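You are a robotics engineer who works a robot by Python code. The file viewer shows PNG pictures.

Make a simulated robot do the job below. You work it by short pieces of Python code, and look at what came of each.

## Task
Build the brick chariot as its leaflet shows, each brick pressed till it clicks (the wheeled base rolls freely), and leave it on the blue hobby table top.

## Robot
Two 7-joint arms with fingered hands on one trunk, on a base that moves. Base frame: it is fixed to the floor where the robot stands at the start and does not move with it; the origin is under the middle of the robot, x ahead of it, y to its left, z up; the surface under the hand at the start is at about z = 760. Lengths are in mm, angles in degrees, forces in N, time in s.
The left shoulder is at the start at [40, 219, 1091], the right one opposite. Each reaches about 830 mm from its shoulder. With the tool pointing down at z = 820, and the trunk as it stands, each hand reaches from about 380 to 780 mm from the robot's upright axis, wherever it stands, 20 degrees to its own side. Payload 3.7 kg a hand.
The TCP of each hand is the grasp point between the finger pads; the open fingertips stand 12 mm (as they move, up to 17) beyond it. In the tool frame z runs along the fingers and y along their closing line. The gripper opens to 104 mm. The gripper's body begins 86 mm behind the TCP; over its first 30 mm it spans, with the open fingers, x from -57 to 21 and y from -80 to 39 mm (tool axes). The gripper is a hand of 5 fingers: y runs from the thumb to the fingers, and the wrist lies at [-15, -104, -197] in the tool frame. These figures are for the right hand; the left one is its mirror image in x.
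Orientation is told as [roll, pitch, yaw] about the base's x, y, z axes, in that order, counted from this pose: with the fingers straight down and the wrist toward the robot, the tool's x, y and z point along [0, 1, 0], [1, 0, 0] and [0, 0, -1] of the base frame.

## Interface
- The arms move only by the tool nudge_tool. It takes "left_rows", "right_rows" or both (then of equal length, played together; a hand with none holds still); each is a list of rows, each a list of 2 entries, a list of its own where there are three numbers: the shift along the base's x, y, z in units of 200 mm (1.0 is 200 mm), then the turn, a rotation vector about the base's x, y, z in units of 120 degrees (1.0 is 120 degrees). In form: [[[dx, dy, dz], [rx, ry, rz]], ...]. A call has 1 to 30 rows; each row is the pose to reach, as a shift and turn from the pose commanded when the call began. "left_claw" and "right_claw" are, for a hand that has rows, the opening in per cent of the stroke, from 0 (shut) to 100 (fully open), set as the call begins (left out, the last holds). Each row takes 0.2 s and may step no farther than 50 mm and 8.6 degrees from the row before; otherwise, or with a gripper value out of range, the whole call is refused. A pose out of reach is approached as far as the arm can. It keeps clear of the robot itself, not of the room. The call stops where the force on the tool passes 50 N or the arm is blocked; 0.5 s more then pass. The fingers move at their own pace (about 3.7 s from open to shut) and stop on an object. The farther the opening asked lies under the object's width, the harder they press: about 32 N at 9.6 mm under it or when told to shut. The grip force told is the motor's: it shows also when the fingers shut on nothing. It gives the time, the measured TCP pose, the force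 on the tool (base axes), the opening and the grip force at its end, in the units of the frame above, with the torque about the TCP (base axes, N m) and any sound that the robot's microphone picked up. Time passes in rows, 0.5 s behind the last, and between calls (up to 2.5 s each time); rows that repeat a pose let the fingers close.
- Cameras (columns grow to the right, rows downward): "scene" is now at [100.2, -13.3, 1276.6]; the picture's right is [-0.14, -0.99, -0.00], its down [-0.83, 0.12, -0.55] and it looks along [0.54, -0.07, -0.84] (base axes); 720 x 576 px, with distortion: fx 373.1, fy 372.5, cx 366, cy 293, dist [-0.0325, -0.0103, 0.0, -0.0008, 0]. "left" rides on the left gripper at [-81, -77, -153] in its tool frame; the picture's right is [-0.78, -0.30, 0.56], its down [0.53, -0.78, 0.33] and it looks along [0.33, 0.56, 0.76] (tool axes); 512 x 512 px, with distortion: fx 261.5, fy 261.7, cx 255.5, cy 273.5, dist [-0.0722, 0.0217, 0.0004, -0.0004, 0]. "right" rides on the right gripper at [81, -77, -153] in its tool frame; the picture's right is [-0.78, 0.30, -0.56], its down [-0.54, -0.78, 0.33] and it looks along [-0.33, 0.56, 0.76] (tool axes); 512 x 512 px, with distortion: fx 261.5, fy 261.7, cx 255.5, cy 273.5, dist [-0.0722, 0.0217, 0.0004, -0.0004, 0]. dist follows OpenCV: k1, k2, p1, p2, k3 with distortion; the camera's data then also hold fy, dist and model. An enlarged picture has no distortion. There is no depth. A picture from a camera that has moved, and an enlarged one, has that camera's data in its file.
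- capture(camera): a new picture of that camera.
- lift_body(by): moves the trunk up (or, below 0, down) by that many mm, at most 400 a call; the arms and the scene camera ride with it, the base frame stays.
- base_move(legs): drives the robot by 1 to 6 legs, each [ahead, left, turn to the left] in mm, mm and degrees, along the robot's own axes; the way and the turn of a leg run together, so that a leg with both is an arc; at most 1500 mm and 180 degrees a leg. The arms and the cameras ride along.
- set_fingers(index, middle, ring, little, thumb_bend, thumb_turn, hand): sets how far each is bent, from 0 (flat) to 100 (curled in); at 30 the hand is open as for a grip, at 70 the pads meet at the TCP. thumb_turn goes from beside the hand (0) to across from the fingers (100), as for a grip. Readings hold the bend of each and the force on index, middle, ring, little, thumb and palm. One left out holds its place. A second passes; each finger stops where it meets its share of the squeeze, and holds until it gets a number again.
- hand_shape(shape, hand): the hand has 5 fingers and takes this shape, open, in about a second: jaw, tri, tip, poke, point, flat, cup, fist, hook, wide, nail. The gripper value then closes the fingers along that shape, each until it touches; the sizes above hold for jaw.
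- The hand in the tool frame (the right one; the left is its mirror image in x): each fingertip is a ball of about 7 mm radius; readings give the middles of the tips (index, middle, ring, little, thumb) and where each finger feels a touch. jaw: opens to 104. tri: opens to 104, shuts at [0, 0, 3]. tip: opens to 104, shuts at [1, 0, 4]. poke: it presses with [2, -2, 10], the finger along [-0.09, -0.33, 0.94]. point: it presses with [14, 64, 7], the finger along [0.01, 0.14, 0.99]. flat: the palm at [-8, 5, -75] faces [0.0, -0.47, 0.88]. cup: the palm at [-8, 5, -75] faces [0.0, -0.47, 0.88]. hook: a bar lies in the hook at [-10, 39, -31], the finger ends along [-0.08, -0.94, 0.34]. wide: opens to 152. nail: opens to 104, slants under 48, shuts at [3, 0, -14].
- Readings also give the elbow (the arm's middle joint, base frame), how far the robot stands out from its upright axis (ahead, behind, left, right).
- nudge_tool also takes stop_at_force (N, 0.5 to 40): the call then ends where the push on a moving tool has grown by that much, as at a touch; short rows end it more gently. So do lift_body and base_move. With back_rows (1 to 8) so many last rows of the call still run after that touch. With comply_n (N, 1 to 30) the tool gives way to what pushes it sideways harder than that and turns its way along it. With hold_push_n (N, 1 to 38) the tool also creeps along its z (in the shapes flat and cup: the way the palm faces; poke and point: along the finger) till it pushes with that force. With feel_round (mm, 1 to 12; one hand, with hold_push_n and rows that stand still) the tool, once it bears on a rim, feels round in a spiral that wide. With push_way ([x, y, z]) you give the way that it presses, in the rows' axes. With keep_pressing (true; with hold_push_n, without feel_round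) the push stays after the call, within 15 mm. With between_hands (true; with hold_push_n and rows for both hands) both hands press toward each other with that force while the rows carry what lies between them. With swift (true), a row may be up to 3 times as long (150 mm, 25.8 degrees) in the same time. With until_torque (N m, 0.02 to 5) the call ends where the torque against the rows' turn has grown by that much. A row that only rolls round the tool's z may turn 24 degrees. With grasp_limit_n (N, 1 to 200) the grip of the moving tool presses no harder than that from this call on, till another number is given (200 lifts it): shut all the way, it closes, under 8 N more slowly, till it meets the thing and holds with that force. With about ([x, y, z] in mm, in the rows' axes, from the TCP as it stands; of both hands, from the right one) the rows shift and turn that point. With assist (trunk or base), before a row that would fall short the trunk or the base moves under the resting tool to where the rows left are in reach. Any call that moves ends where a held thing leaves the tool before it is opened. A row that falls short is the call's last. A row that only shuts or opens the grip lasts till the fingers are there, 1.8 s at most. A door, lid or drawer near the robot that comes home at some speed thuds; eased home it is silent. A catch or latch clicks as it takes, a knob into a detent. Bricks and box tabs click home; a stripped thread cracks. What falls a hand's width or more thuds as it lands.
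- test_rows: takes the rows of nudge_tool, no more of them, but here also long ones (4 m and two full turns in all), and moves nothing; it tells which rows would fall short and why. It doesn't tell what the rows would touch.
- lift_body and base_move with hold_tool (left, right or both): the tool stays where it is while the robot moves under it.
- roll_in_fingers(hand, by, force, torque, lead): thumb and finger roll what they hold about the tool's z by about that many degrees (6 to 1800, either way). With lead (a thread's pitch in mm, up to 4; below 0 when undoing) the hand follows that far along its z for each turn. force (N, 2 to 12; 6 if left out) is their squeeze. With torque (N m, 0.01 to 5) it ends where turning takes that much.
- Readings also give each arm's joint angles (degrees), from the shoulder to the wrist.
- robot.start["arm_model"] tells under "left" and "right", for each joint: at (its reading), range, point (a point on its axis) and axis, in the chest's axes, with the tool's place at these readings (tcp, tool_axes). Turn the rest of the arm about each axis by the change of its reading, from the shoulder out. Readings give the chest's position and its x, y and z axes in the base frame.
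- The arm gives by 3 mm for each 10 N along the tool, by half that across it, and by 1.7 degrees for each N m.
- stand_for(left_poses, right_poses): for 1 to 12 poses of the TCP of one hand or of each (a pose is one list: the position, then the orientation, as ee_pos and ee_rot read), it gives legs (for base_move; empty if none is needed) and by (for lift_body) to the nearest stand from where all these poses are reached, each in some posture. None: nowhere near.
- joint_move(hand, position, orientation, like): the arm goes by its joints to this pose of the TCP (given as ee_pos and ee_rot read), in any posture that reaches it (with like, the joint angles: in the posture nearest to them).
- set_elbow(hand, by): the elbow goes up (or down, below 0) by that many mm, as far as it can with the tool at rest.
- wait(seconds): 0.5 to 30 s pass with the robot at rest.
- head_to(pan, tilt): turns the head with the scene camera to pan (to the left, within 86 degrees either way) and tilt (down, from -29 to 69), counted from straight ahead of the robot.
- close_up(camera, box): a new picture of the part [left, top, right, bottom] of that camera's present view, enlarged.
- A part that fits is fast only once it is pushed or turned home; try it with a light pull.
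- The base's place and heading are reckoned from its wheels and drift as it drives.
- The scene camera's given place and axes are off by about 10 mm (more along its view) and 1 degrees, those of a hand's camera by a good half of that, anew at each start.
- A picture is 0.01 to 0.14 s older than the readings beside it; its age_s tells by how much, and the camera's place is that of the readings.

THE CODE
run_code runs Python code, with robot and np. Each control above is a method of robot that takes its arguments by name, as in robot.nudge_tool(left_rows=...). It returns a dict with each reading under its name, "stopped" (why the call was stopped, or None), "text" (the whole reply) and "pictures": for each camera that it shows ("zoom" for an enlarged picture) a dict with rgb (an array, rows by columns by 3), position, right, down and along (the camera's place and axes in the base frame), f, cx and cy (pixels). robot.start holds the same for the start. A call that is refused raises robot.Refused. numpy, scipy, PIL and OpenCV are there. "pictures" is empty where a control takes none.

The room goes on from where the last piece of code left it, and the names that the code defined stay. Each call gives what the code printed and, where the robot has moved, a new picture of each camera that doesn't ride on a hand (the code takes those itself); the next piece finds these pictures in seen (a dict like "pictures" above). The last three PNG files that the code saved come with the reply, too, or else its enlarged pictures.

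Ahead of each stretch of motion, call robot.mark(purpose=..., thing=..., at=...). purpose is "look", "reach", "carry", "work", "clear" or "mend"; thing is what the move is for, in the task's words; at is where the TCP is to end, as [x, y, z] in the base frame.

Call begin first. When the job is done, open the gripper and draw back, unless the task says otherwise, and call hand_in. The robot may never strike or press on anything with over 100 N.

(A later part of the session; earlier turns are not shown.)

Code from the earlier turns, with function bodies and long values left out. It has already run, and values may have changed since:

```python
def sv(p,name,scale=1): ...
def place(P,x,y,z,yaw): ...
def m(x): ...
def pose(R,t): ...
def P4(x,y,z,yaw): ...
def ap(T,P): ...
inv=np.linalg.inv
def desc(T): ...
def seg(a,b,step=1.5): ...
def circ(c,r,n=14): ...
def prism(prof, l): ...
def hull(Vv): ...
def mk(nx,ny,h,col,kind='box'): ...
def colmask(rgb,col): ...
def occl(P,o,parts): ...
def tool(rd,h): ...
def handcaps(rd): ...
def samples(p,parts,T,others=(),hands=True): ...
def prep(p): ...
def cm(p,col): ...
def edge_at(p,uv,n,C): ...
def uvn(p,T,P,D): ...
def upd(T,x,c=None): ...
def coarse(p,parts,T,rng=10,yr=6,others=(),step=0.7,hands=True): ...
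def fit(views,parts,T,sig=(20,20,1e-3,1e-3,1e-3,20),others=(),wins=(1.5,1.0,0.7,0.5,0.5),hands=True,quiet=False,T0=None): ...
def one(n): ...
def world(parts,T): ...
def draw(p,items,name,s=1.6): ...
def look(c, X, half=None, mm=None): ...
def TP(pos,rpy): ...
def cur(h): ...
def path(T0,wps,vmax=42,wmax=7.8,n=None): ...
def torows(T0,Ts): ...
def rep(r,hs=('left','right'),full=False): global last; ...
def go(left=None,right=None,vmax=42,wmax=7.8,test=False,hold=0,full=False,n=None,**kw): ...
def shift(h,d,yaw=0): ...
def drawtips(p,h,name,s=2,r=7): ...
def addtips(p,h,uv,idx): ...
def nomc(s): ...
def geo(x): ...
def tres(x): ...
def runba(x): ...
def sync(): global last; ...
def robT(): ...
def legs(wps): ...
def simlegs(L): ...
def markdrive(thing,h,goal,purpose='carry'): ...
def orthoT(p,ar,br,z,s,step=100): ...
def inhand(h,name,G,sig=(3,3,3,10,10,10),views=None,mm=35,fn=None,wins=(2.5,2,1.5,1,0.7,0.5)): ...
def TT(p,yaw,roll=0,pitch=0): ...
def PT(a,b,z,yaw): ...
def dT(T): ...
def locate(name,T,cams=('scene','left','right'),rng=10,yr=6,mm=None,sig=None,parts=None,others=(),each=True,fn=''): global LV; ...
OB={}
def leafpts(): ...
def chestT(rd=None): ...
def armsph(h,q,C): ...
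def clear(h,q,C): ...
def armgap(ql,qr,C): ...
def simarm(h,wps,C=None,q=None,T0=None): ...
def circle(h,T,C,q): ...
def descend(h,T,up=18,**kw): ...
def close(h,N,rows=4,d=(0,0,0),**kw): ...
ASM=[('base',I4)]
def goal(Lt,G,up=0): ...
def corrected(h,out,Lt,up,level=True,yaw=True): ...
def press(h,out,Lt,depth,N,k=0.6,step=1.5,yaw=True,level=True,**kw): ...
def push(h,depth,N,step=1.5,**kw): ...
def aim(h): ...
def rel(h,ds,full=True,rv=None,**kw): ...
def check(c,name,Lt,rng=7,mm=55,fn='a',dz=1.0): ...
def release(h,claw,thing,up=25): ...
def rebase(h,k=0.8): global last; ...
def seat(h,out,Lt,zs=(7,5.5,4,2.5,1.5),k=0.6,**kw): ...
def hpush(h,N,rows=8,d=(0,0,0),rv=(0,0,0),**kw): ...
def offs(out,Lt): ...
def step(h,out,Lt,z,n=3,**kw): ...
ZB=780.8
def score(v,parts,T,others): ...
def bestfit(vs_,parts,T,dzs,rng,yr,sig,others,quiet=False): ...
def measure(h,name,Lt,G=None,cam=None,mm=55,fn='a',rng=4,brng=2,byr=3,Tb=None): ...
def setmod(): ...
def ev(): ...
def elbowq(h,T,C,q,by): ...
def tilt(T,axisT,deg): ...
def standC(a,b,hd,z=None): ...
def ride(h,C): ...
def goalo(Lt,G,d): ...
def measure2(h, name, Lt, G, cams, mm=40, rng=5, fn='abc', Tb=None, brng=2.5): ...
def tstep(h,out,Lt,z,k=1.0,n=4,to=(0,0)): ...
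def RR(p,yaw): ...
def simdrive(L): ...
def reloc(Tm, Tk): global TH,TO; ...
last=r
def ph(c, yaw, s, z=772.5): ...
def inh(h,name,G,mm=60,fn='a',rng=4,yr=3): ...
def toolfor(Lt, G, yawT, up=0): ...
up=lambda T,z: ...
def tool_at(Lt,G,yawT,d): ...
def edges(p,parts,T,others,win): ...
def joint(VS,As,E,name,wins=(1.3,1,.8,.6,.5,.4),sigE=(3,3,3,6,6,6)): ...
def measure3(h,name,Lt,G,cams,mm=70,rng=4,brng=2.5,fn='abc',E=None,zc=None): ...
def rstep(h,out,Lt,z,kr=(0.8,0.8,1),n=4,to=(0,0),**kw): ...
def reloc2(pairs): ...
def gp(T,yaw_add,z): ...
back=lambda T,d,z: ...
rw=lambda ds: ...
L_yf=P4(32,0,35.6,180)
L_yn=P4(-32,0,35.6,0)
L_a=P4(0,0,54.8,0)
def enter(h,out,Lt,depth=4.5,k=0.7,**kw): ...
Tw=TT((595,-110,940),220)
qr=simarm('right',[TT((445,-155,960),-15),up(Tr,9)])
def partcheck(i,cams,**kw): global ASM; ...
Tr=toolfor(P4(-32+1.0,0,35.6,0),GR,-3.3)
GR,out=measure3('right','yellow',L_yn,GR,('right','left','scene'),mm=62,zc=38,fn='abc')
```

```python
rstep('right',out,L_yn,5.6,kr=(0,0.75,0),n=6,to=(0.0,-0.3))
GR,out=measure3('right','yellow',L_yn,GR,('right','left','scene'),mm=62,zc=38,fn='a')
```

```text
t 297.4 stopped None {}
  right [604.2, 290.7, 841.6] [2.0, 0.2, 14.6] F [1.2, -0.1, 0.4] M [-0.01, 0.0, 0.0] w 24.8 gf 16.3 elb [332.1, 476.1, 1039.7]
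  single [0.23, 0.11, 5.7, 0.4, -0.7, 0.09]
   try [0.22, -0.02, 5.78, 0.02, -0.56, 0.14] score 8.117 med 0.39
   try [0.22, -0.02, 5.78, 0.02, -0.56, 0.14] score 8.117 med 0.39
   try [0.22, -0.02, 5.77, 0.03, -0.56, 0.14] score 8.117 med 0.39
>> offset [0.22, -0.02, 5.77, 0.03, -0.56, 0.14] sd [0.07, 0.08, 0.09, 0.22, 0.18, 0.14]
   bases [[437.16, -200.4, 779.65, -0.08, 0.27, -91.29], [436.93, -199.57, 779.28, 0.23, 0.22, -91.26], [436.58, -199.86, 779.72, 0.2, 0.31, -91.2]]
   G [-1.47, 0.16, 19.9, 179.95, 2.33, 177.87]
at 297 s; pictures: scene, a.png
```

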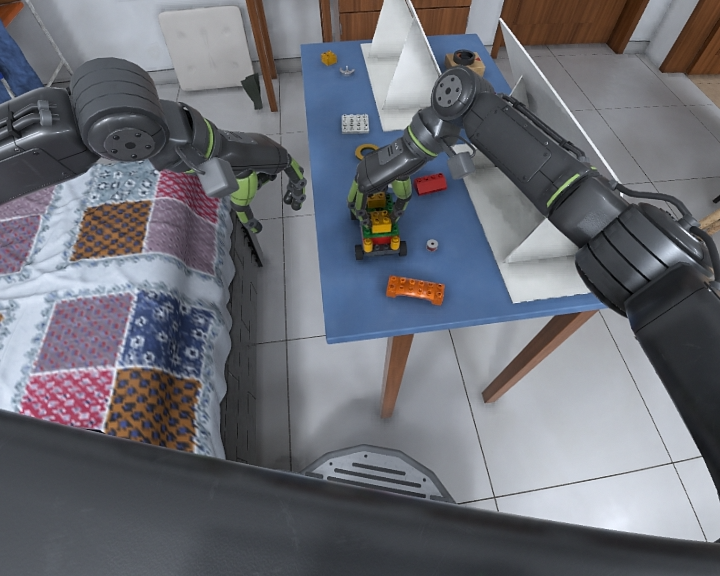

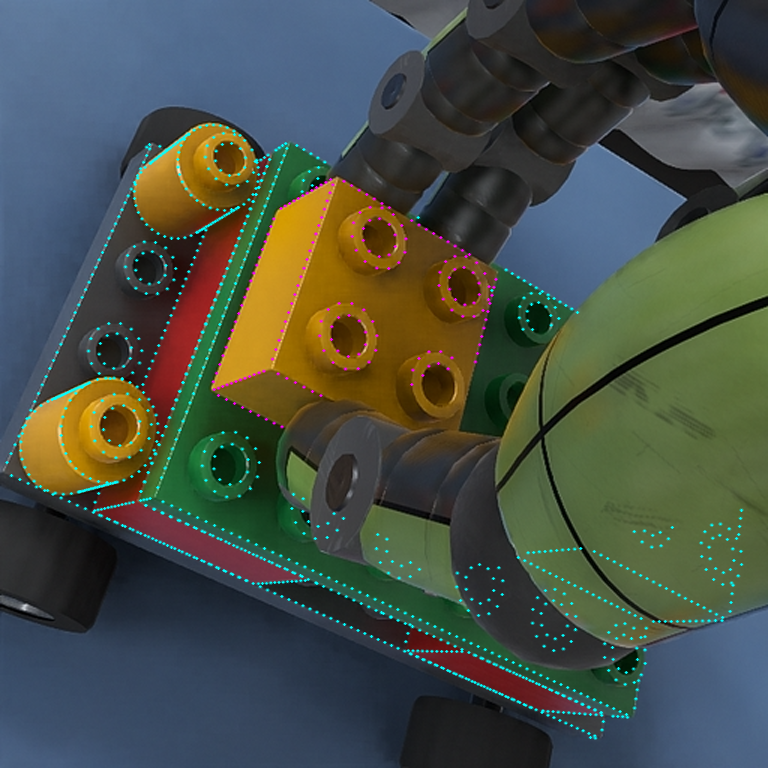

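```python
robot.mark(purpose='work',thing='near yellow 2x2 brick',at=(cur('right')[:3,3]-[0,0,5.8]).round(1).tolist())
rel('right',[(0,0,-z) for z in (0.7,1.5,2.4,3.4,4.6,5.8)])
GR,out=measure3('right','yellow',L_yn,GR,('right','left','scene'),mm=62,zc=38,fn='a')
if offs(out,L_yn)[2]<3.5:
    r=hpush('right',20,rows=8,grasp_limit_n=26)
    GR,out=measure3('right','yellow',L_yn,GR,('right','left','scene'),mm=62,zc=38,fn='abc')
```

```text
t 298.9 stopped None {}
  right [604.5, 290.0, 836.8] [1.9, 0.2, 14.7] F [-0.6, -0.5, 4.4] M [0.03, 0.06, 0.04] w 25.1 gf 16.0 elb [331.0, 481.2, 1036.9]
    tips [[7.8, 18.6, 4.0], [-9.5, 19.4, 2.8], [-25.3, -4.3, -66.2], [-37.4, -4.4, -70.9], [-0.4, -20.9, 2.4]] ff [8.6, 7.2, 0.0, 0.0, 17.1, 0.1] q [67.6, 0.8, -63.8, 46.5, 90.7, -77.7, -67.0]
  single [0.29, 0.34, 2.63, 0.17, -1.04, -0.04]
   try [0.12, 0.04, 3.08, -0.26, -0.98, 0.0] score 8.155 med 0.39
   try [0.12, 0.04, 3.08, -0.26, -0.98, 0.01] score 8.155 med 0.39
   try [0.12, 0.04, 3.07, -0.26, -0.99, 0.01] score 8.154 med 0.39
>> offset [0.12, 0.04, 3.08, -0.26, -0.98, 0.0] sd [0.07, 0.08, 0.09, 0.22, 0.18, 0.15]
   bases [[436.61, -200.78, 780.89, -0.08, 0.26, -91.1], [436.36, -200.15, 779.32, 0.25, 0.24, -91.05], [436.04, -200.59, 779.7, 0.11, 0.29, -91.02]]
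   G [-1.47, -0.19, 19.34, 179.66, 2.64, 177.73]
t 300.6 stopped None {'left_mean force': [0.11, 0.13, -0.2], 'right_mean force': [-2.49, -0.7, 15.25], 'heard': 'click'}
  right [605.6, 289.4, 833.2] [1.3, -0.1, 14.7] F [-2.5, -1.0, 19.5] M [0.0, 0.03, 0.0] w 23.1 gf 25.5 elb [333.9, 478.4, 1036.7]
    tips [[9.2, 19.6, 3.4], [-8.8, 18.2, 2.3], [-25.3, -4.3, -66.2], [-37.4, -4.4, -70.9], [-0.4, -20.9, 2.4]] ff [13.5, 11.9, 0.0, 0.0, 28.9, 0.0] q [67.3, 0.3, -63.5, 45.0, 90.6, -77.1, -68.4]
  single [0.15, 0.02, -0.21, 0.18, -0.91, -0.23]
   try [0.15, -0.0, -0.22, -0.09, -0.88, -0.11] score 8.328 med 0.39
   try [0.16, -0.0, -0.22, -0.09, -0.88, -0.11] score 8.327 med 0.38
   try [0.16, -0.01, -0.22, -0.09, -0.89, -0.11] score 8.325 med 0.38
>> offset [0.15, -0.0, -0.22, -0.09, -0.88, -0.11] sd [0.07, 0.09, 0.09, 0.23, 0.18, 0.15]
   bases [[437.45, -202.31, 779.6, -0.09, 0.12, -91.02], [435.76, -202.73, 778.94, 0.27, 0.2, -90.96], [435.99, -202.59, 779.31, 0.05, 0.18, -91.04]]
   G [-1.15, -0.48, 18.29, 179.54, 2.09, 177.88]
at 301 s; pictures: scene, a.png, b.png, c.png
```

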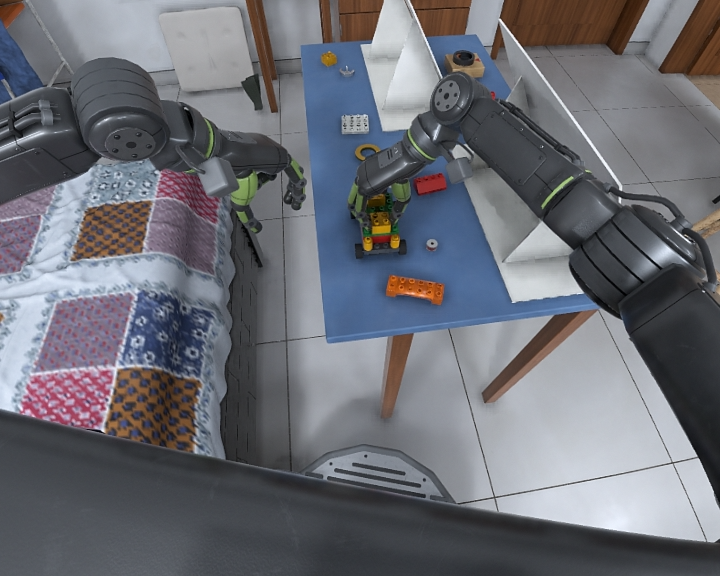

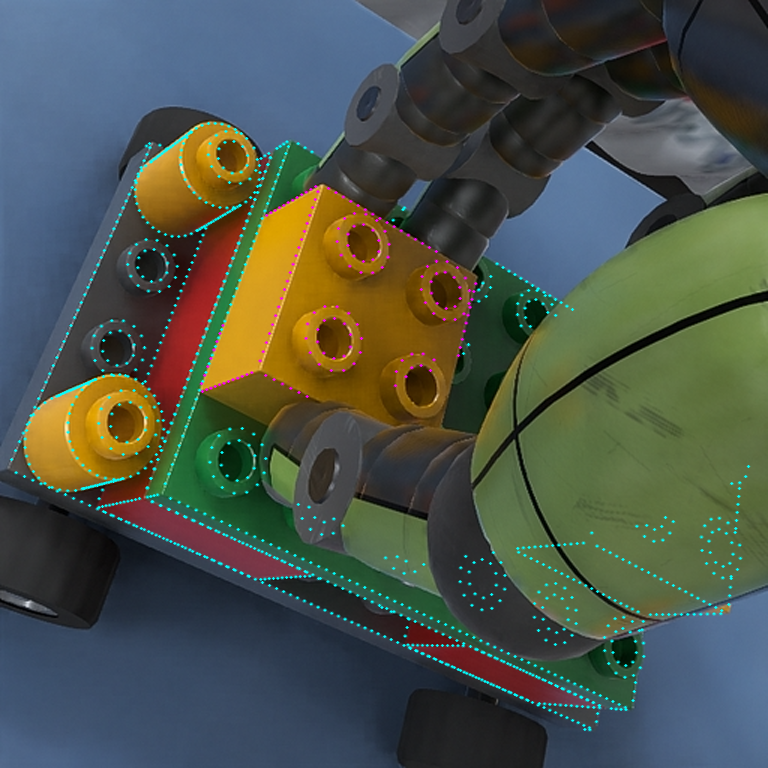

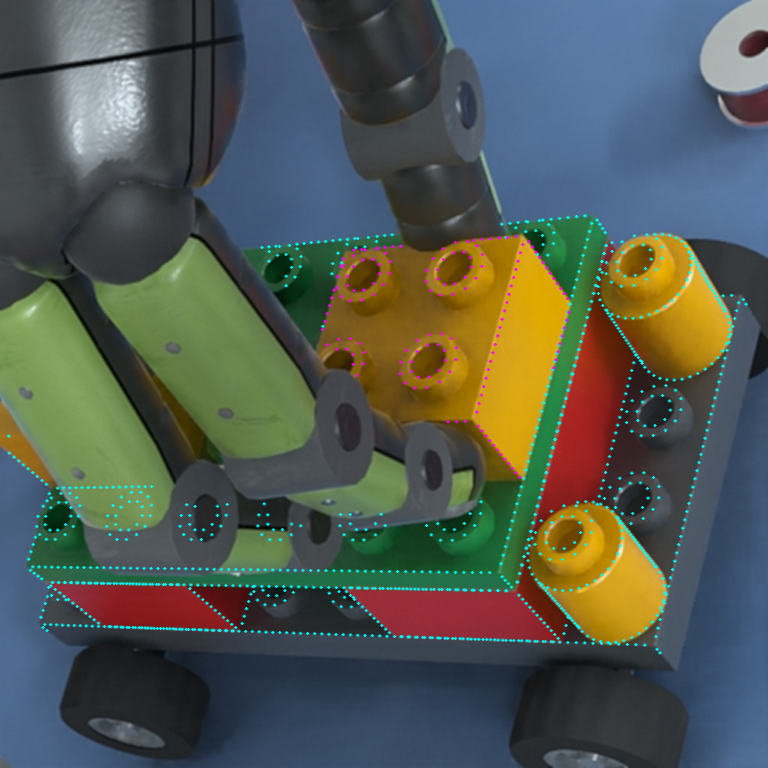

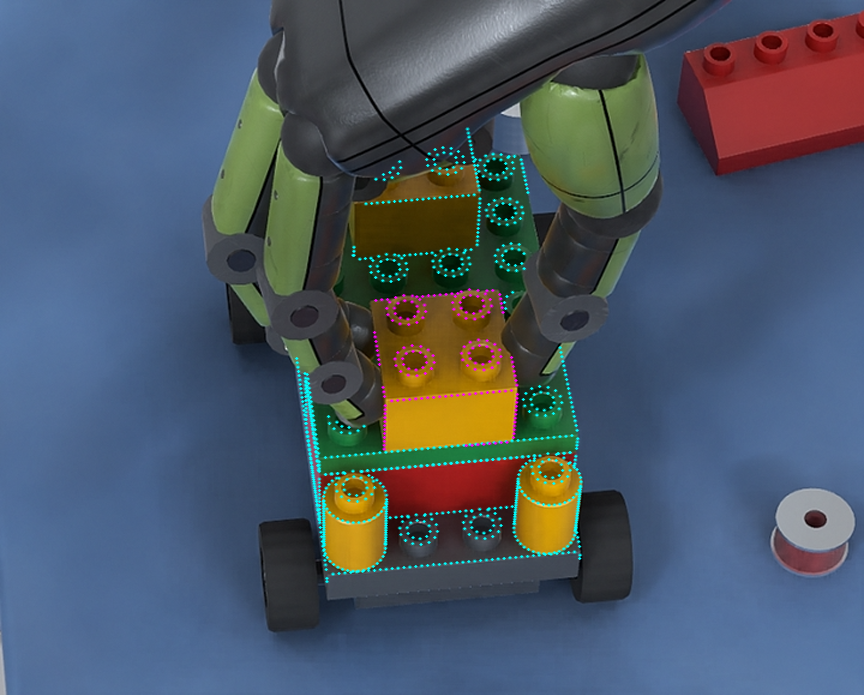

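```python
ASM.append(('yellow',L_yn))
release('right',46,'near yellow 2x2 brick',up=30)
Cr=RR([410,-170,1110],40)
wr=[shift('right',(0,0,50)),TT((415,-100,1030),-30),Cr];qr=simarm('right',wr)
robot.mark(purpose='clear',thing='near yellow 2x2 brick',at=Cr[:3,3].round(1).tolist())
r=go(right=wr);sync()
OB['arch']=locate('arch',OB['arch'],cams=('left','scene','right'),rng=4,yr=1.5)
Tl=gp(OB['arch'],-90,778.5);wl=[up(Tl,110),up(Tl,30)];ql=simarm('left',wl);print(armgap(ql,qr,chestT()))
robot.mark(purpose='reach',thing='orange arch',at=Tl[:3,3].round(1).tolist())
r=go(left=wl,left_claw=46,hold=1);sync()
OB['arch']=locate('arch',OB['arch'],cams=('left',),rng=4,yr=3,fn='a',mm=70,sig=(20,20,2,1e-3,1e-3,20))
print(desc(inv(cur('left'))@OB['arch']));sv(look('right',Tl[:3,3],mm=130),'b.png',1.6)
```

```text
aim - measured [ -1.1   2.  -11.3]
t 301.6 stopped None {}
  right [606.0, 290.1, 834.1] [1.8, 0.3, 14.7] F [-1.1, -0.2, -0.1] M [0.01, 0.0, 0.01] w 22.1 gf 26.2 elb [330.2, 480.6, 1037.8]
t 303.6 stopped None {}
  right [604.0, 290.6, 865.5] [1.8, 0.2, 14.7] F [0.4, -0.8, 0.1] M [0.0, 0.03, -0.03] w 48.2 gf 0.1 elb [325.2, 472.9, 1045.0]
right err 0 clear 42 elbowT [  18.  268. 1137.] q [ 81.  54. -45. 121.  89. -91.  24.]
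t 306.6 stopped None {}
  right [368.9, 409.5, 1109.4] [-0.1, -0.1, -49.7] F [-1.1, 0.8, -0.4] M [0.01, 0.0, 0.0] w 48.2 gf 0.1 elb [69.9, 576.1, 1135.3]
    left [393.55, -61.11, 760.0, -0.0, -0.0, -19.0]
    scene [392.71, -60.15, 760.0, -0.0, -0.0, -19.03]
    right [391.94, -60.44, 760.0, -0.0, -0.0, -18.9]
arch [529.89, 378.58, 760.0, -0.0, -0.0, -1.17] inl 740/1558 med 0.68 sd [0.06, 0.04, 0.0, 0.0, 0.0, 0.08]
   in T [393.67, -60.99, 760.0, -0.0, -0.0, -19.02]
left err 0 clear 139 elbowT [ 729.  -29. 1002.] q [ 61.  19. -87. 108.  25. -90.  86.]
120.21410076413639
t 309.1 stopped None {}
  left [526.5, 377.1, 809.5] [0.0, 0.4, -91.7] F [0.4, -0.4, 0.2] M [0.02, 0.01, 0.0] w 48.5 gf 0.1 elb [837.0, 510.1, 1006.8]
arch [527.92, 378.7, 758.68, -0.0, -0.0, -1.15] inl 355/392 med 0.36 sd [0.07, 0.1, 0.23, 0.0, 0.0, 0.08]
   in T [391.83, -60.27, 758.68, -0.0, -0.0, -19.0]
[0.45, -0.6, 51.1, 179.8, 0.11, -0.44]
at 309 s; pictures: scene, a.png, b.png
```

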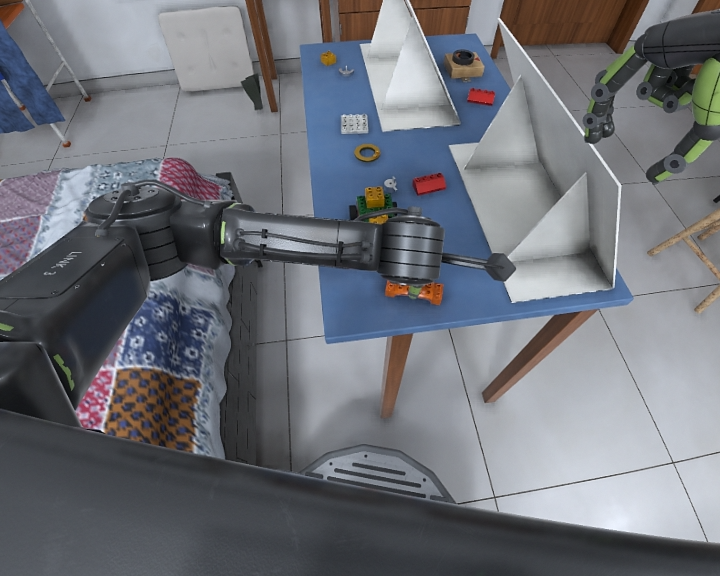

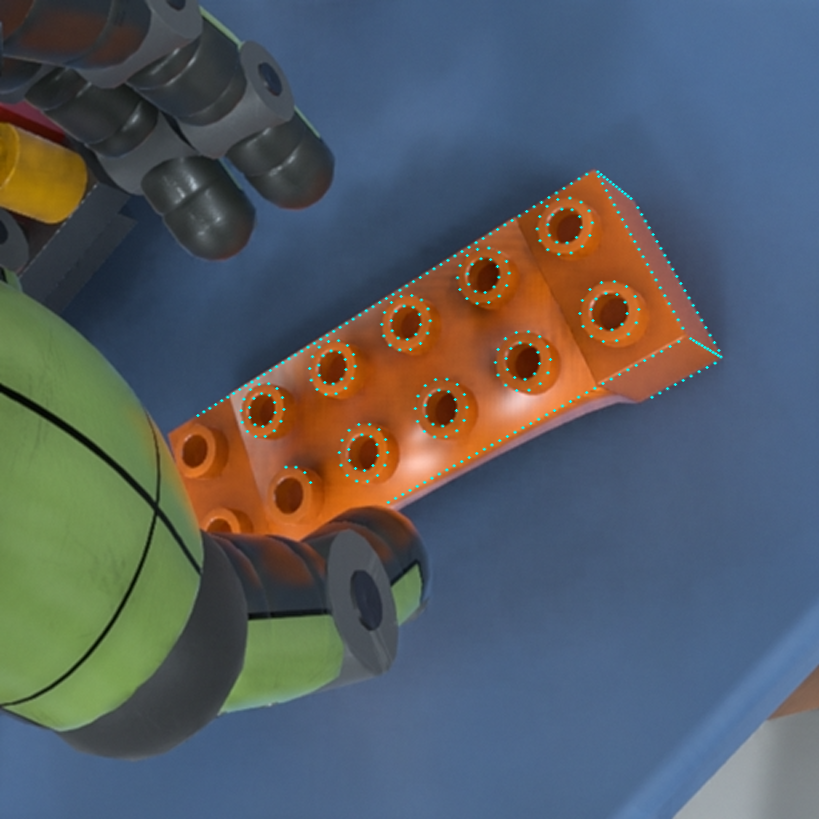

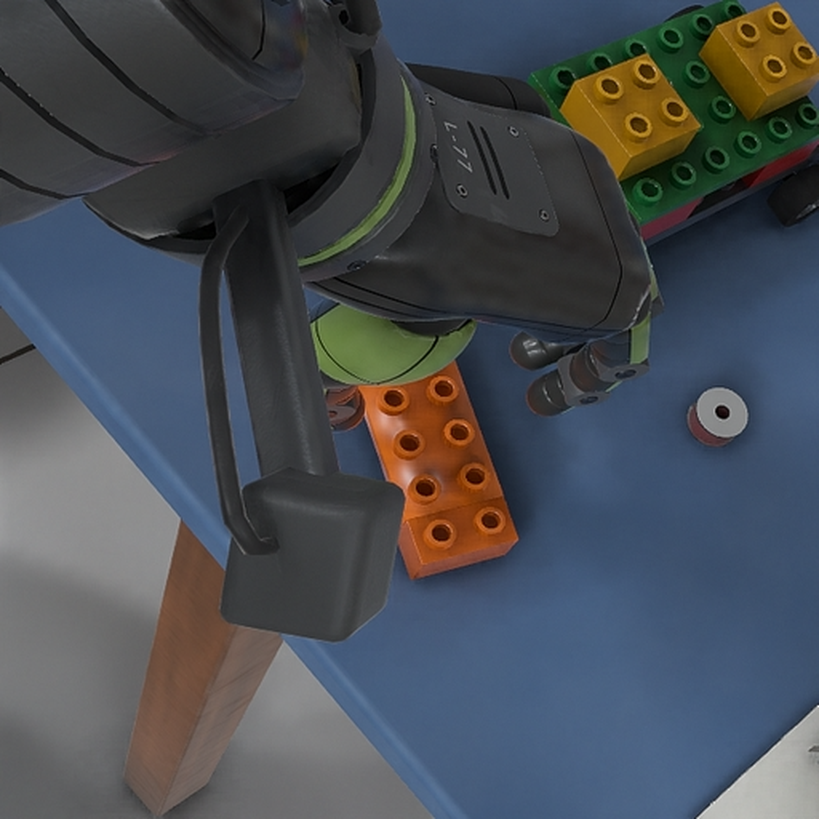

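```python
def down_to(h,To,zt,n=6,**kw):
    g=(inv(cur(h))@To)[:3,3];d=cur(h)[:3,:3]@(g-[0,0,zt])
    return rel(h,[d*f for f in (0.15,0.42,0.68,0.87,0.97,1.0)],full=False,**kw)
down_to('left',OB['arch'],19.6,left_claw=40)
Gx=inh('left','arch',inv(cur('left'))@OB['arch'],mm=70,fn='a',rng=3)
close('left',16,rows=3,d=(0,0,-np.clip(Gx[2,3]-19.6,-2,2)))
GA=inh('left','arch',inv(cur('left'))@OB['arch'],mm=70,fn='b',rng=3,yr=4.5);print(last['left_touch'])
```

```text
t 310.7 stopped None {}
  left [527.9, 379.4, 776.9] [0.0, 0.4, -91.7] F [0.7, -0.8, -0.1] M [0.0, -0.01, 0.03] w 40.2 gf 0.1 elb [838.4, 515.5, 991.8]
arch [526.42, 376.71, 758.55, -0.85, -0.27, -1.12] inl 329/374 med 0.30 sd [0.09, 0.17, 0.2, 0.26, 0.17, 0.11]
   G [-0.32, 1.56, 19.25, 178.92, 0.26, -0.41]
t 312.4 stopped None {'left_mean force': [-0.06, 0.01, 0.37], 'right_mean force': [-0.03, -0.22, 0.22]}
  left [527.7, 379.5, 777.0] [0.0, 0.4, -91.7] F [0.3, -0.2, 0.3] M [-0.01, 0.06, 0.0] w 24.6 gf 16.2 elb [838.4, 515.5, 991.8]
    tips [[-7.8, 19.2, 3.2], [9.3, 19.2, 4.7], [25.5, -7.0, -62.9], [36.4, -6.7, -68.0], [0.3, -22.4, 3.3]] ff [9.0, 6.8, 0.1, 0.0, 16.0, 0.0] q [58.8, 18.6, -89.4, 105.7, 22.3, -86.2, 86.8]
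arch [526.77, 378.94, 759.11, -0.09, -0.52, -2.36] inl 315/356 med 0.30 sd [0.09, 0.17, 0.22, 0.27, 0.18, 0.12]
   G [0.14, -0.61, 18.89, 179.68, 0.53, 0.82]
[[-8.7, 15.1, 3.7], [8.5, 14.8, 4.1], None, None, [0.0, -16.8, 3.2]]
at 312 s; pictures: scene, a.png, b.png
```

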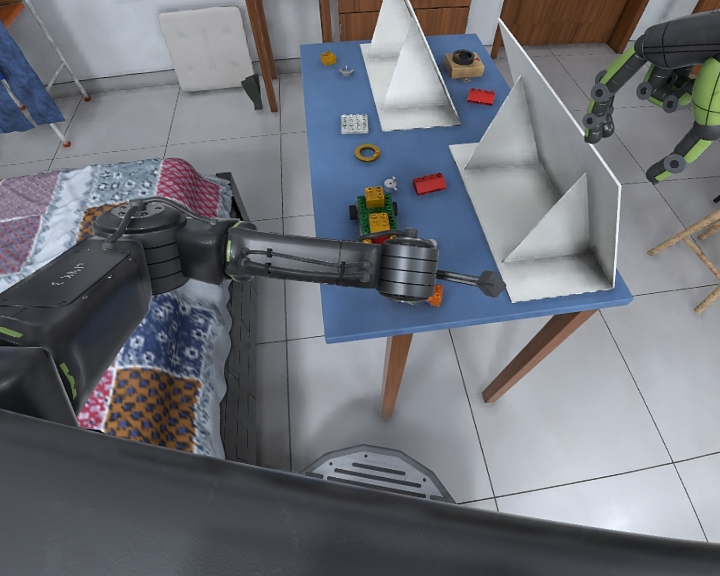

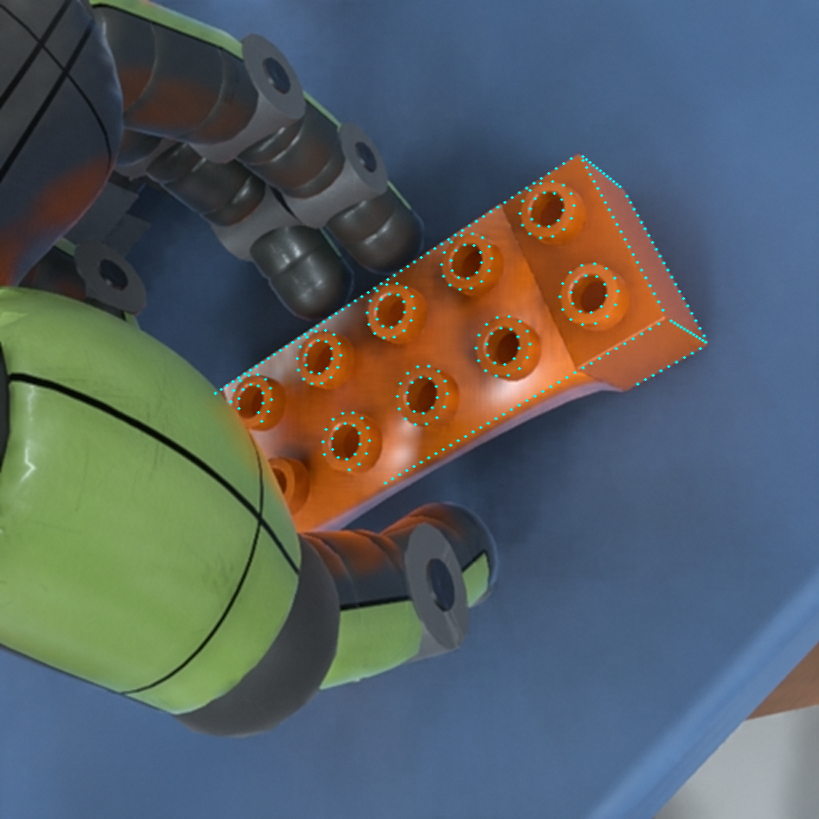

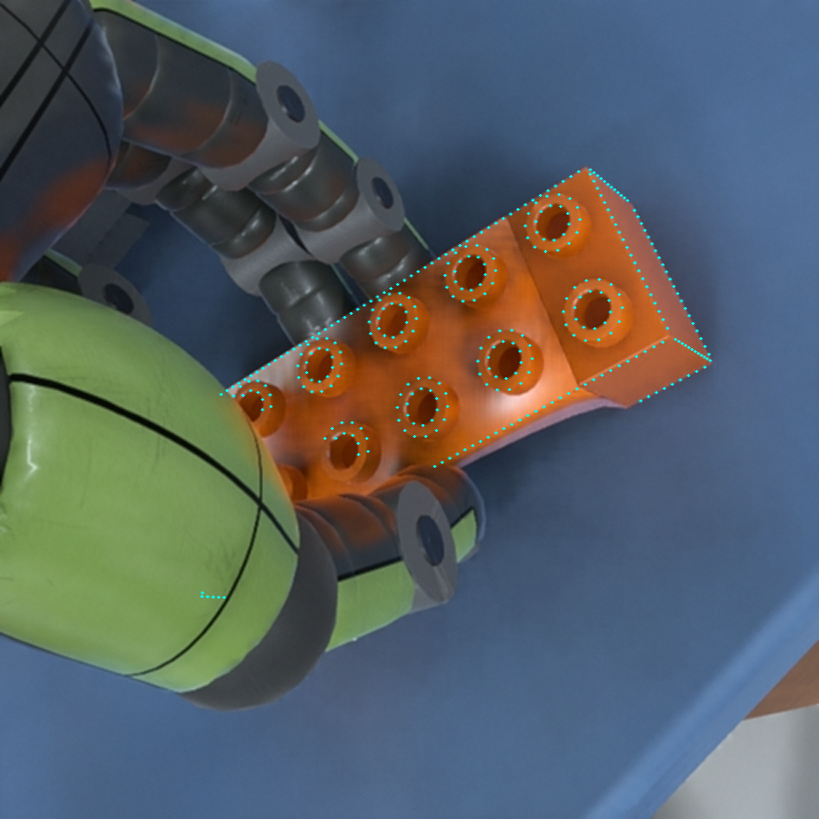

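```python
Tb=locate('base',OB['base'],cams=('right',),rng=6,yr=1.5,mm=90,parts=ASM,sig=(20,20,1.5,1e-3,1e-3,20));d=desc(Tb);OB['base']=P4(d[0],d[1],ZB,d[5])
Tl=goal(L_a,GA);Tl=toolfor(L_a,GA,dT(Tl)[5]-90);print(dT(Tl),desc(inv(OB['base'])@Tl@GA))
w1=shift('left',(0,0,25));w2=TT((400,-75,885),-125);wl=[w1,w2,up(Tl,42),up(Tl,10)];simarm('left',wl)
robot.mark(purpose='carry',thing='orange arch',at=Tl[:3,3].round(1).tolist())
r=go(left=wl,hold=1,vmax=30);sync()
GA,out=measure3('left','arch',L_a,GA,('left','right','scene'),mm=70,zc=52,fn='abc')
```

```text
yellow [614.25, 259.24, 778.32, -0.0, -0.0, -73.44] inl 1400/1534 med 0.32 sd [0.11, 0.13, 0.22, 0.0, 0.0, 0.03]
   in T [437.39, -200.44, 778.32, -0.0, -0.0, -91.29]
[436.78, -200.3, 854.49, -180.0, 0.0, -90.46] [0.0, -0.0, 54.8, -0.32, -0.53, 0.01]
left err 0 clear 148 elbowT [ 785.  -52. 1072.] q [ 73.  30. -78.  74.  96. -58. -37.]
t 316.1 stopped None {}
  left [614.1, 259.5, 864.8] [-0.1, -0.1, -162.4] F [0.2, 0.2, -0.7] M [0.01, -0.01, 0.03] w 24.6 gf 15.8 elb [901.1, 509.0, 1071.8]
  single [0.55, 2.33, 10.34, -0.59, -1.35, 0.54]
   try [0.62, 2.3, 10.31, -0.04, -1.32, 0.41] score 8.789 med 0.38
   try [0.62, 2.3, 10.31, -0.04, -1.32, 0.41] score 8.789 med 0.38
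   try [0.62, 2.29, 10.3, -0.05, -1.32, 0.41] score 8.788 med 0.38
>> offset [0.62, 2.3, 10.31, -0.04, -1.32, 0.41] sd [0.09, 0.08, 0.11, 0.17, 0.09, 0.06]
   bases [[436.29, -198.71, 780.13, 0.21, 0.04, -91.23], [436.27, -201.11, 777.27, -0.15, 0.12, -91.36], [436.21, -200.51, 779.19, 0.05, 0.25, -91.26]]
   G [0.29, -0.81, 18.83, -179.66, 1.41, 0.67]
at 316 s; pictures: scene, a.png, b.png, c.png
```

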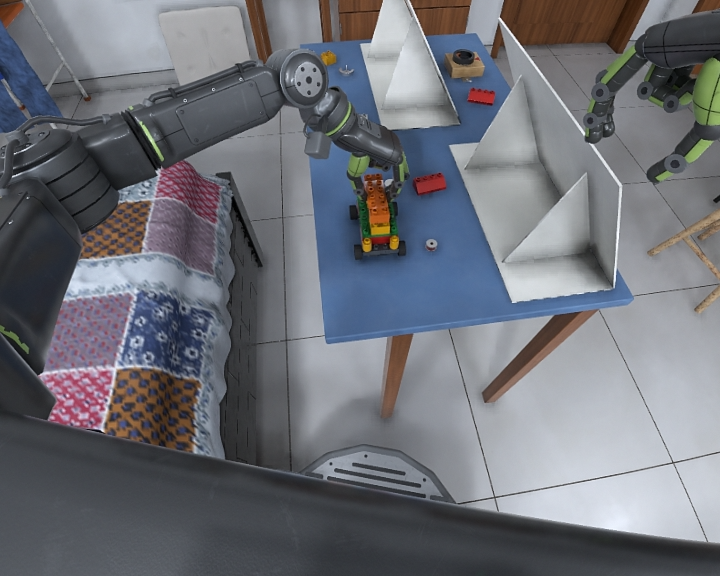

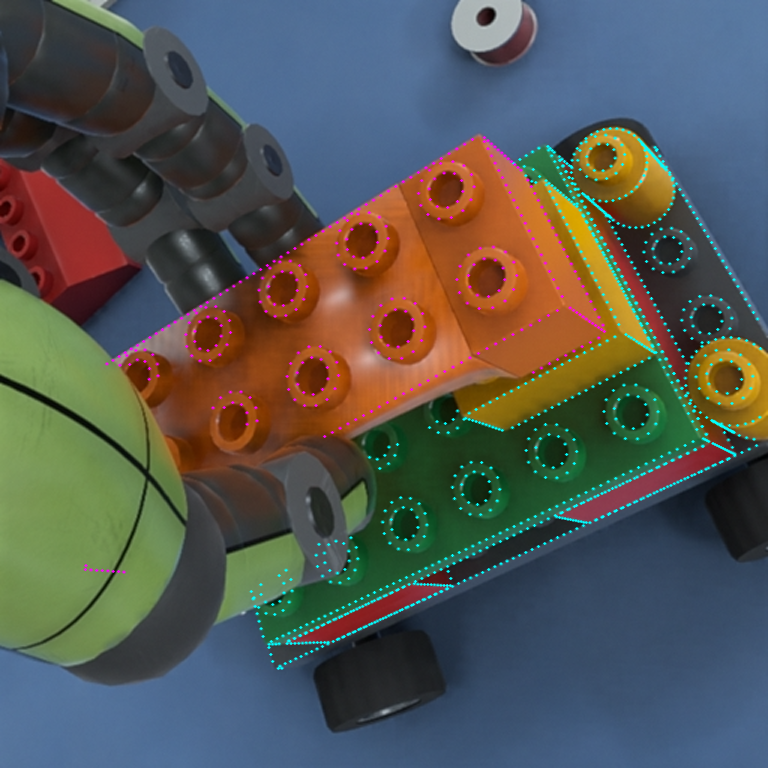

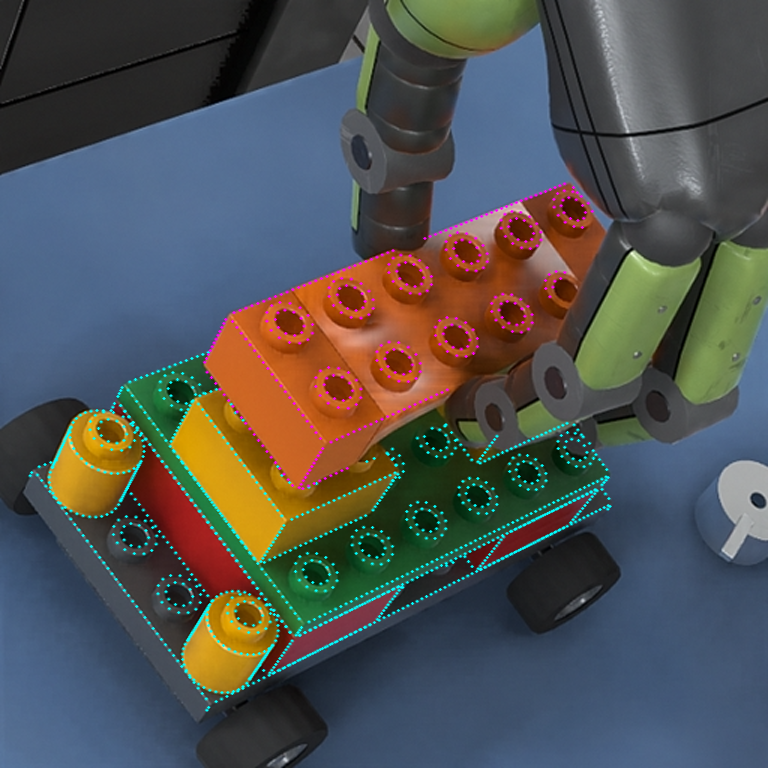

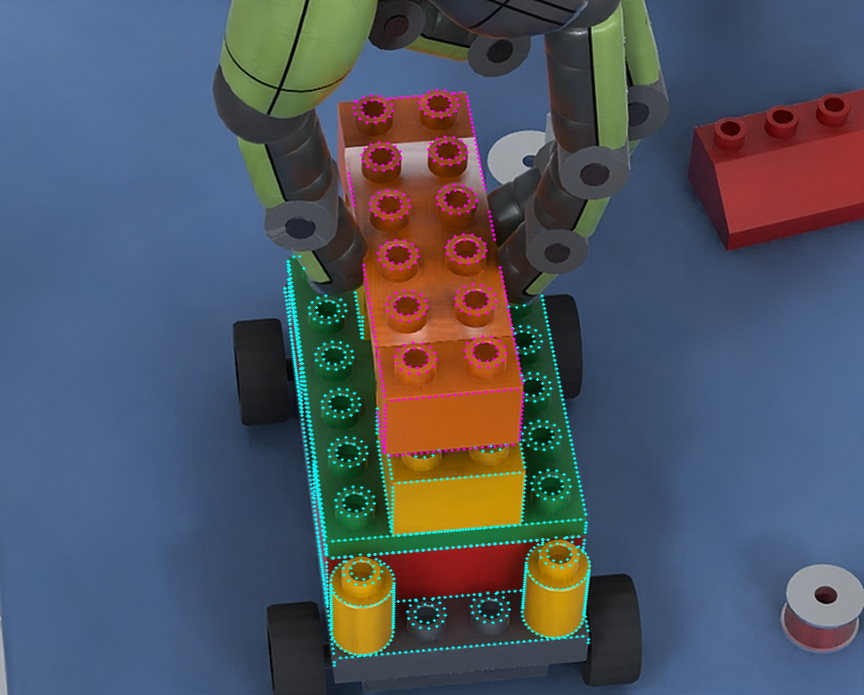

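```python
rstep('left',out,L_a,5.6,kr=(0,0.75,0.7),n=6,to=(0.35,0.25))
GA,out=measure3('left','arch',L_a,GA,('left','right','scene'),mm=70,zc=52,fn='abc')
```

```text
t 317.5 stopped None {}
  left [613.3, 259.1, 859.6] [-1.2, 0.1, -162.9] F [-0.5, -0.3, -0.8] M [0.03, -0.04, 0.02] w 24.6 gf 16.0 elb [897.4, 506.9, 1069.0]
  single [0.19, 1.1, 6.16, -0.48, -0.17, -0.07]
   try [0.32, 1.11, 6.19, 0.06, -0.19, -0.15] score 8.769 med 0.38
   try [0.33, 1.11, 6.19, 0.05, -0.19, -0.15] score 8.769 med 0.38
   try [0.33, 1.11, 6.18, 0.05, -0.19, -0.15] score 8.769 med 0.38
>> offset [0.32, 1.11, 6.19, 0.06, -0.19, -0.15] sd [0.08, 0.07, 0.11, 0.17, 0.1, 0.05]
   bases [[435.83, -199.89, 780.56, 0.14, 0.05, -91.19], [436.18, -200.88, 777.68, -0.15, 0.14, -91.34], [436.33, -200.29, 779.56, 0.06, 0.29, -91.28]]
   G [0.36, -0.69, 18.95, -179.79, 1.41, 0.68]
at 318 s; pictures: scene, a.png, b.png, c.png
```

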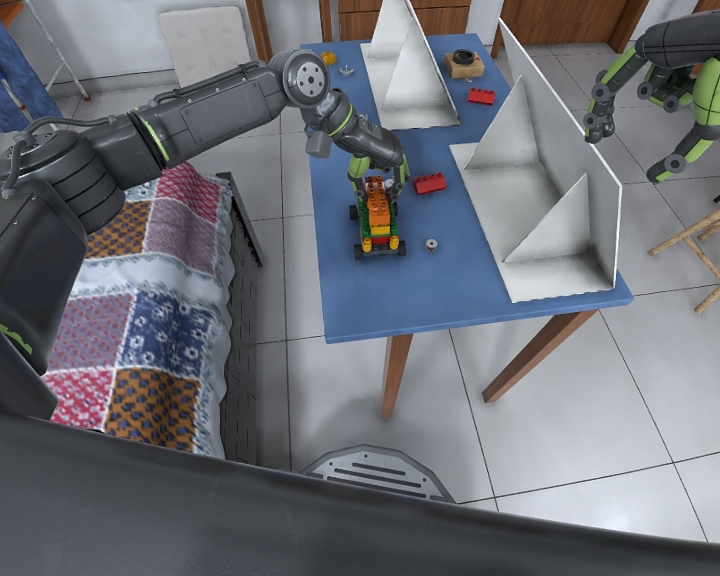

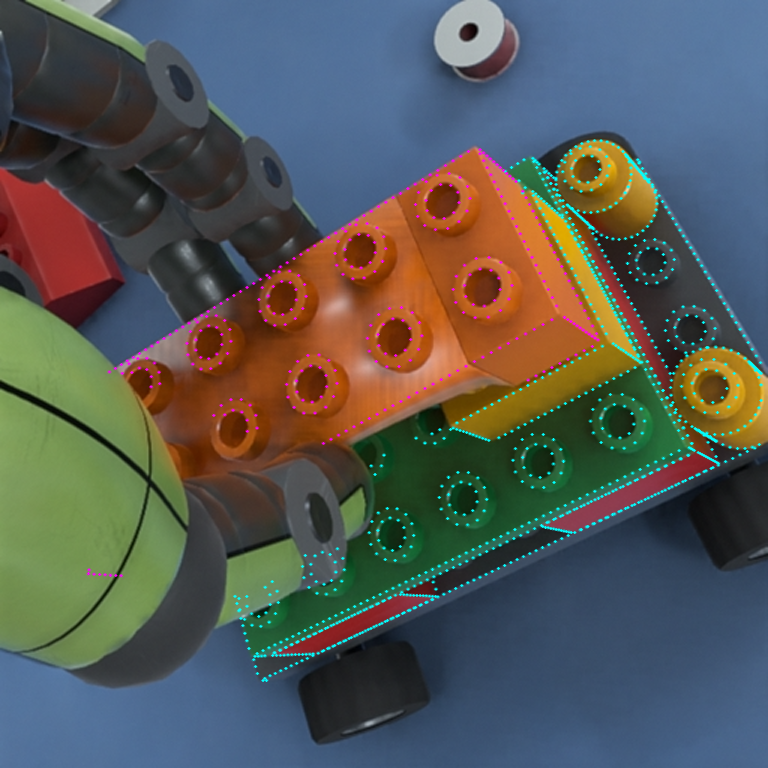

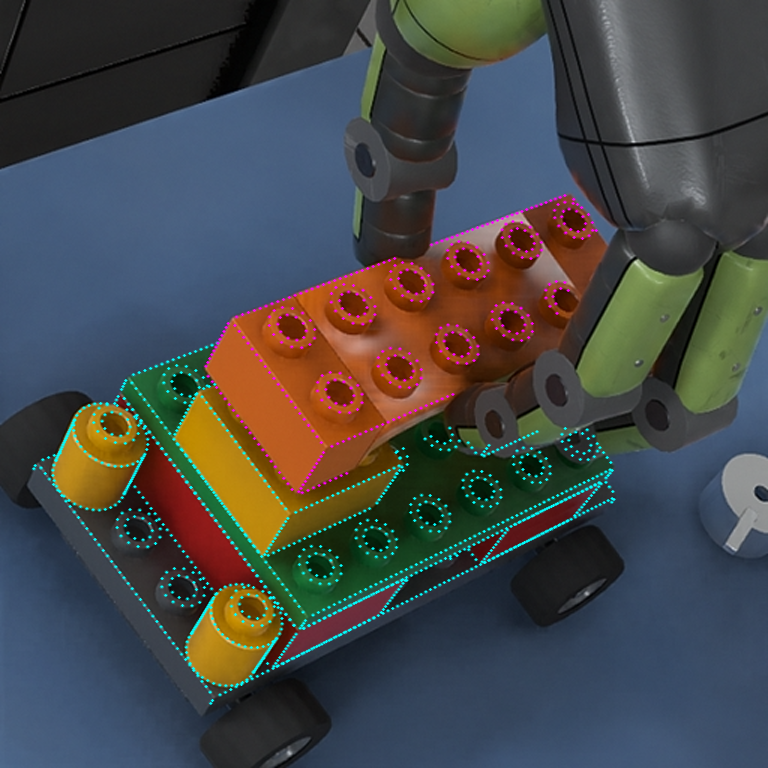

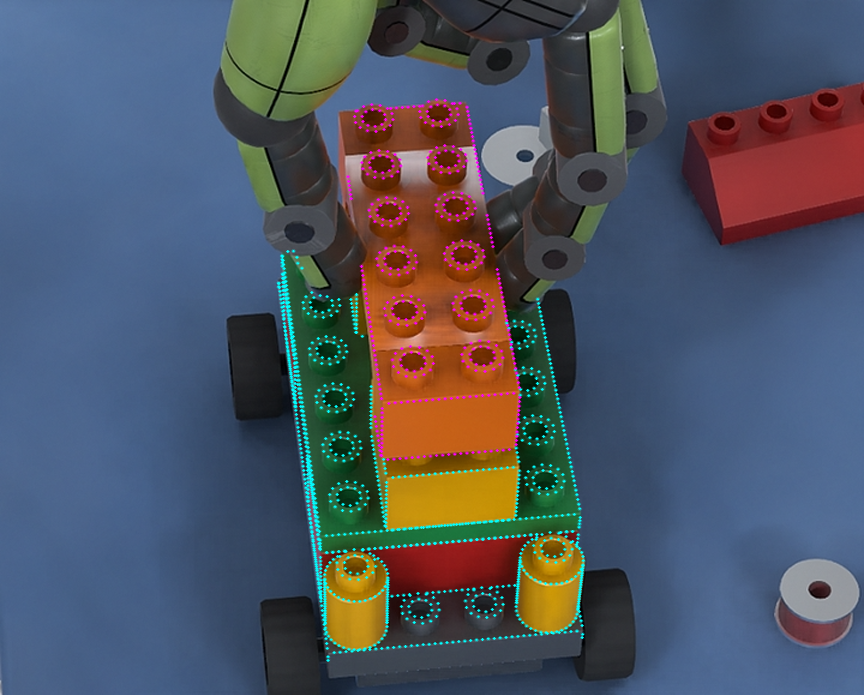

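```python
tstep('left',out,L_a,4.9,k=0.72,to=(0.4,0))
GA,out=measure3('left','arch',L_a,GA,('left','right','scene'),mm=70,zc=52,fn='a')
o=offs(out,L_a)
if abs(o[1])<0.35 and -0.1<o[0]<0.55:
    robot.mark(purpose='work',thing='orange arch',at=(cur('left')[:3,3]-[0,0,4.9]).round(1).tolist())
    rel('left',[(0,0,-z) for z in (0.6,1.4,2.4,3.6,5.0)])
    GA,out=measure3('left','arch',L_a,GA,('left','right','scene'),mm=70,zc=52,fn='a')
```

```text
t 318.4 stopped None {}
  left [612.4, 259.6, 859.7] [-1.2, 0.1, -162.9] F [-0.3, 0.5, -0.1] M [0.0, -0.03, -0.06] w 24.6 gf 16.3 elb [894.6, 508.9, 1068.9]
  single [0.2, -0.26, 4.6, -0.56, -0.2, -0.06]
   try [0.18, -0.13, 4.76, 0.05, -0.11, -0.14] score 8.814 med 0.38
   try [0.19, -0.13, 4.75, 0.05, -0.11, -0.14] score 8.814 med 0.38
   try [0.19, -0.13, 4.75, 0.05, -0.11, -0.14] score 8.814 med 0.38
>> offset [0.19, -0.13, 4.75, 0.05, -0.11, -0.14] sd [0.08, 0.07, 0.11, 0.17, 0.1, 0.05]
   bases [[435.82, -200.24, 780.14, 0.13, -0.01, -91.13], [436.38, -201.22, 777.21, -0.2, 0.09, -91.36], [436.25, -200.45, 779.34, 0.05, 0.25, -91.25]]
   G [0.37, -0.73, 18.91, -179.73, 1.42, 0.68]
t 319.6 stopped None {}
  left [611.6, 258.6, 856.6] [-1.3, 0.1, -162.9] F [0.2, 0.2, 4.9] M [0.0, -0.05, -0.01] w 24.6 gf 16.3 elb [893.9, 507.0, 1067.8]
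    tips [[-7.8, 19.2, 3.2], [9.3, 19.2, 4.7], [26.4, -4.8, -64.5], [36.9, -5.4, -70.4], [0.3, -22.4, 3.3]] ff [9.0, 7.1, 0.0, 0.0, 16.8, 0.0] q [71.9, 29.3, -76.8, 72.1, 96.8, -59.0, -38.6]
  single [0.24, -0.62, 3.29, -0.1, -0.86, -0.43]
   try [0.19, -0.44, 3.49, 0.62, -0.77, -0.55] score 8.801 med 0.38
   try [0.19, -0.44, 3.49, 0.62, -0.77, -0.55] score 8.801 med 0.38
   try [0.19, -0.44, 3.49, 0.62, -0.77, -0.55] score 8.801 med 0.38
>> offset [0.19, -0.44, 3.49, 0.62, -0.77, -0.55] sd [0.08, 0.08, 0.11, 0.18, 0.1, 0.06]
   bases [[435.04, -199.71, 780.74, 0.19, 0.0, -91.15], [436.31, -202.07, 776.96, -0.16, 0.11, -91.23], [436.17, -201.17, 779.39, 0.06, 0.26, -91.13]]
   G [0.48, -0.92, 18.38, -179.08, 1.99, 0.99]
at 320 s; pictures: scene, a.png
```

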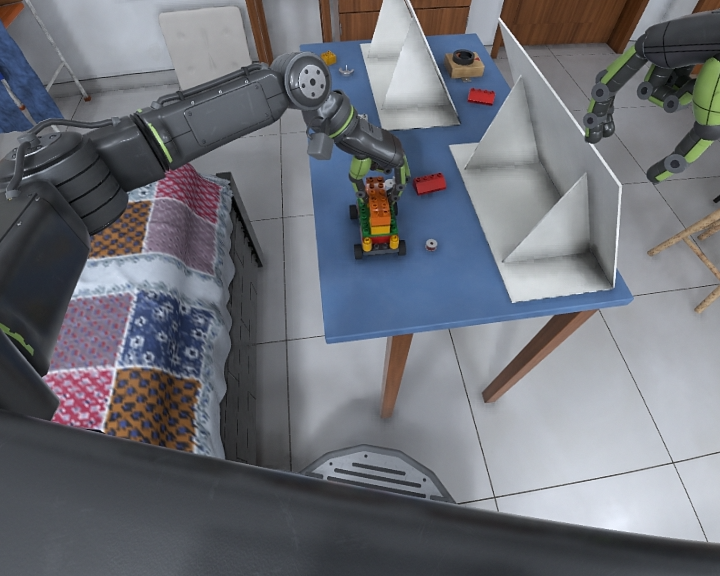

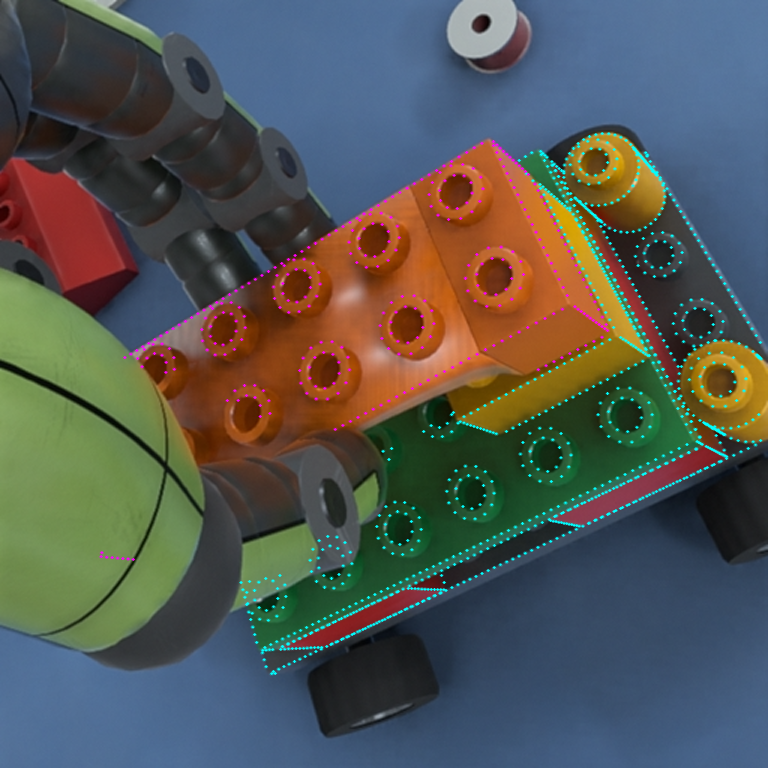

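```python
dy=OB['base'][:3,1]
rel('left',[dy*0.2+(0,0,1.2),dy*0.6+(0,0,1.8),dy*1.0+(0,0,1.8),dy*1.1+(0,0,1.0),dy*1.0+(0,0,0)],rv=(0,0,0.6))
GA,out=measure3('left','arch',L_a,GA,('left','right','scene'),mm=70,zc=52,fn='a')
```

```text
t 320.9 stopped None {}
  left [611.9, 259.0, 856.5] [-1.2, 0.0, -162.4] F [-1.0, 0.0, 3.9] M [0.0, 0.03, 0.01] w 24.6 gf 15.8 elb [896.6, 507.6, 1066.1]
    tips [[-7.8, 19.2, 3.2], [9.3, 19.2, 4.7], [26.4, -4.8, -64.5], [36.9, -5.4, -70.4], [0.3, -22.4, 3.3]] ff [9.4, 7.5, 0.1, 0.0, 16.1, 0.1] q [71.8, 29.6, -76.8, 72.5, 96.5, -58.6, -37.9]
  single [0.31, -0.23, 2.77, -0.7, -0.53, 0.13]
   try [0.23, -0.06, 3.02, -0.07, -0.44, 0.02] score 8.805 med 0.37
   try [0.23, -0.06, 3.02, -0.08, -0.44, 0.02] score 8.804 med 0.37
   try [0.23, -0.06, 3.01, -0.08, -0.44, 0.02] score 8.803 med 0.38
>> offset [0.23, -0.06, 3.02, -0.07, -0.44, 0.02] sd [0.08, 0.07, 0.1, 0.17, 0.1, 0.05]
   bases [[436.19, -200.85, 781.52, 0.1, 0.03, -91.06], [436.09, -201.84, 777.37, -0.19, 0.1, -91.25], [436.18, -201.2, 779.25, 0.05, 0.29, -91.14]]
   G [0.46, -0.68, 18.44, -179.69, 1.61, 0.9]
at 321 s; pictures: scene, a.png
```

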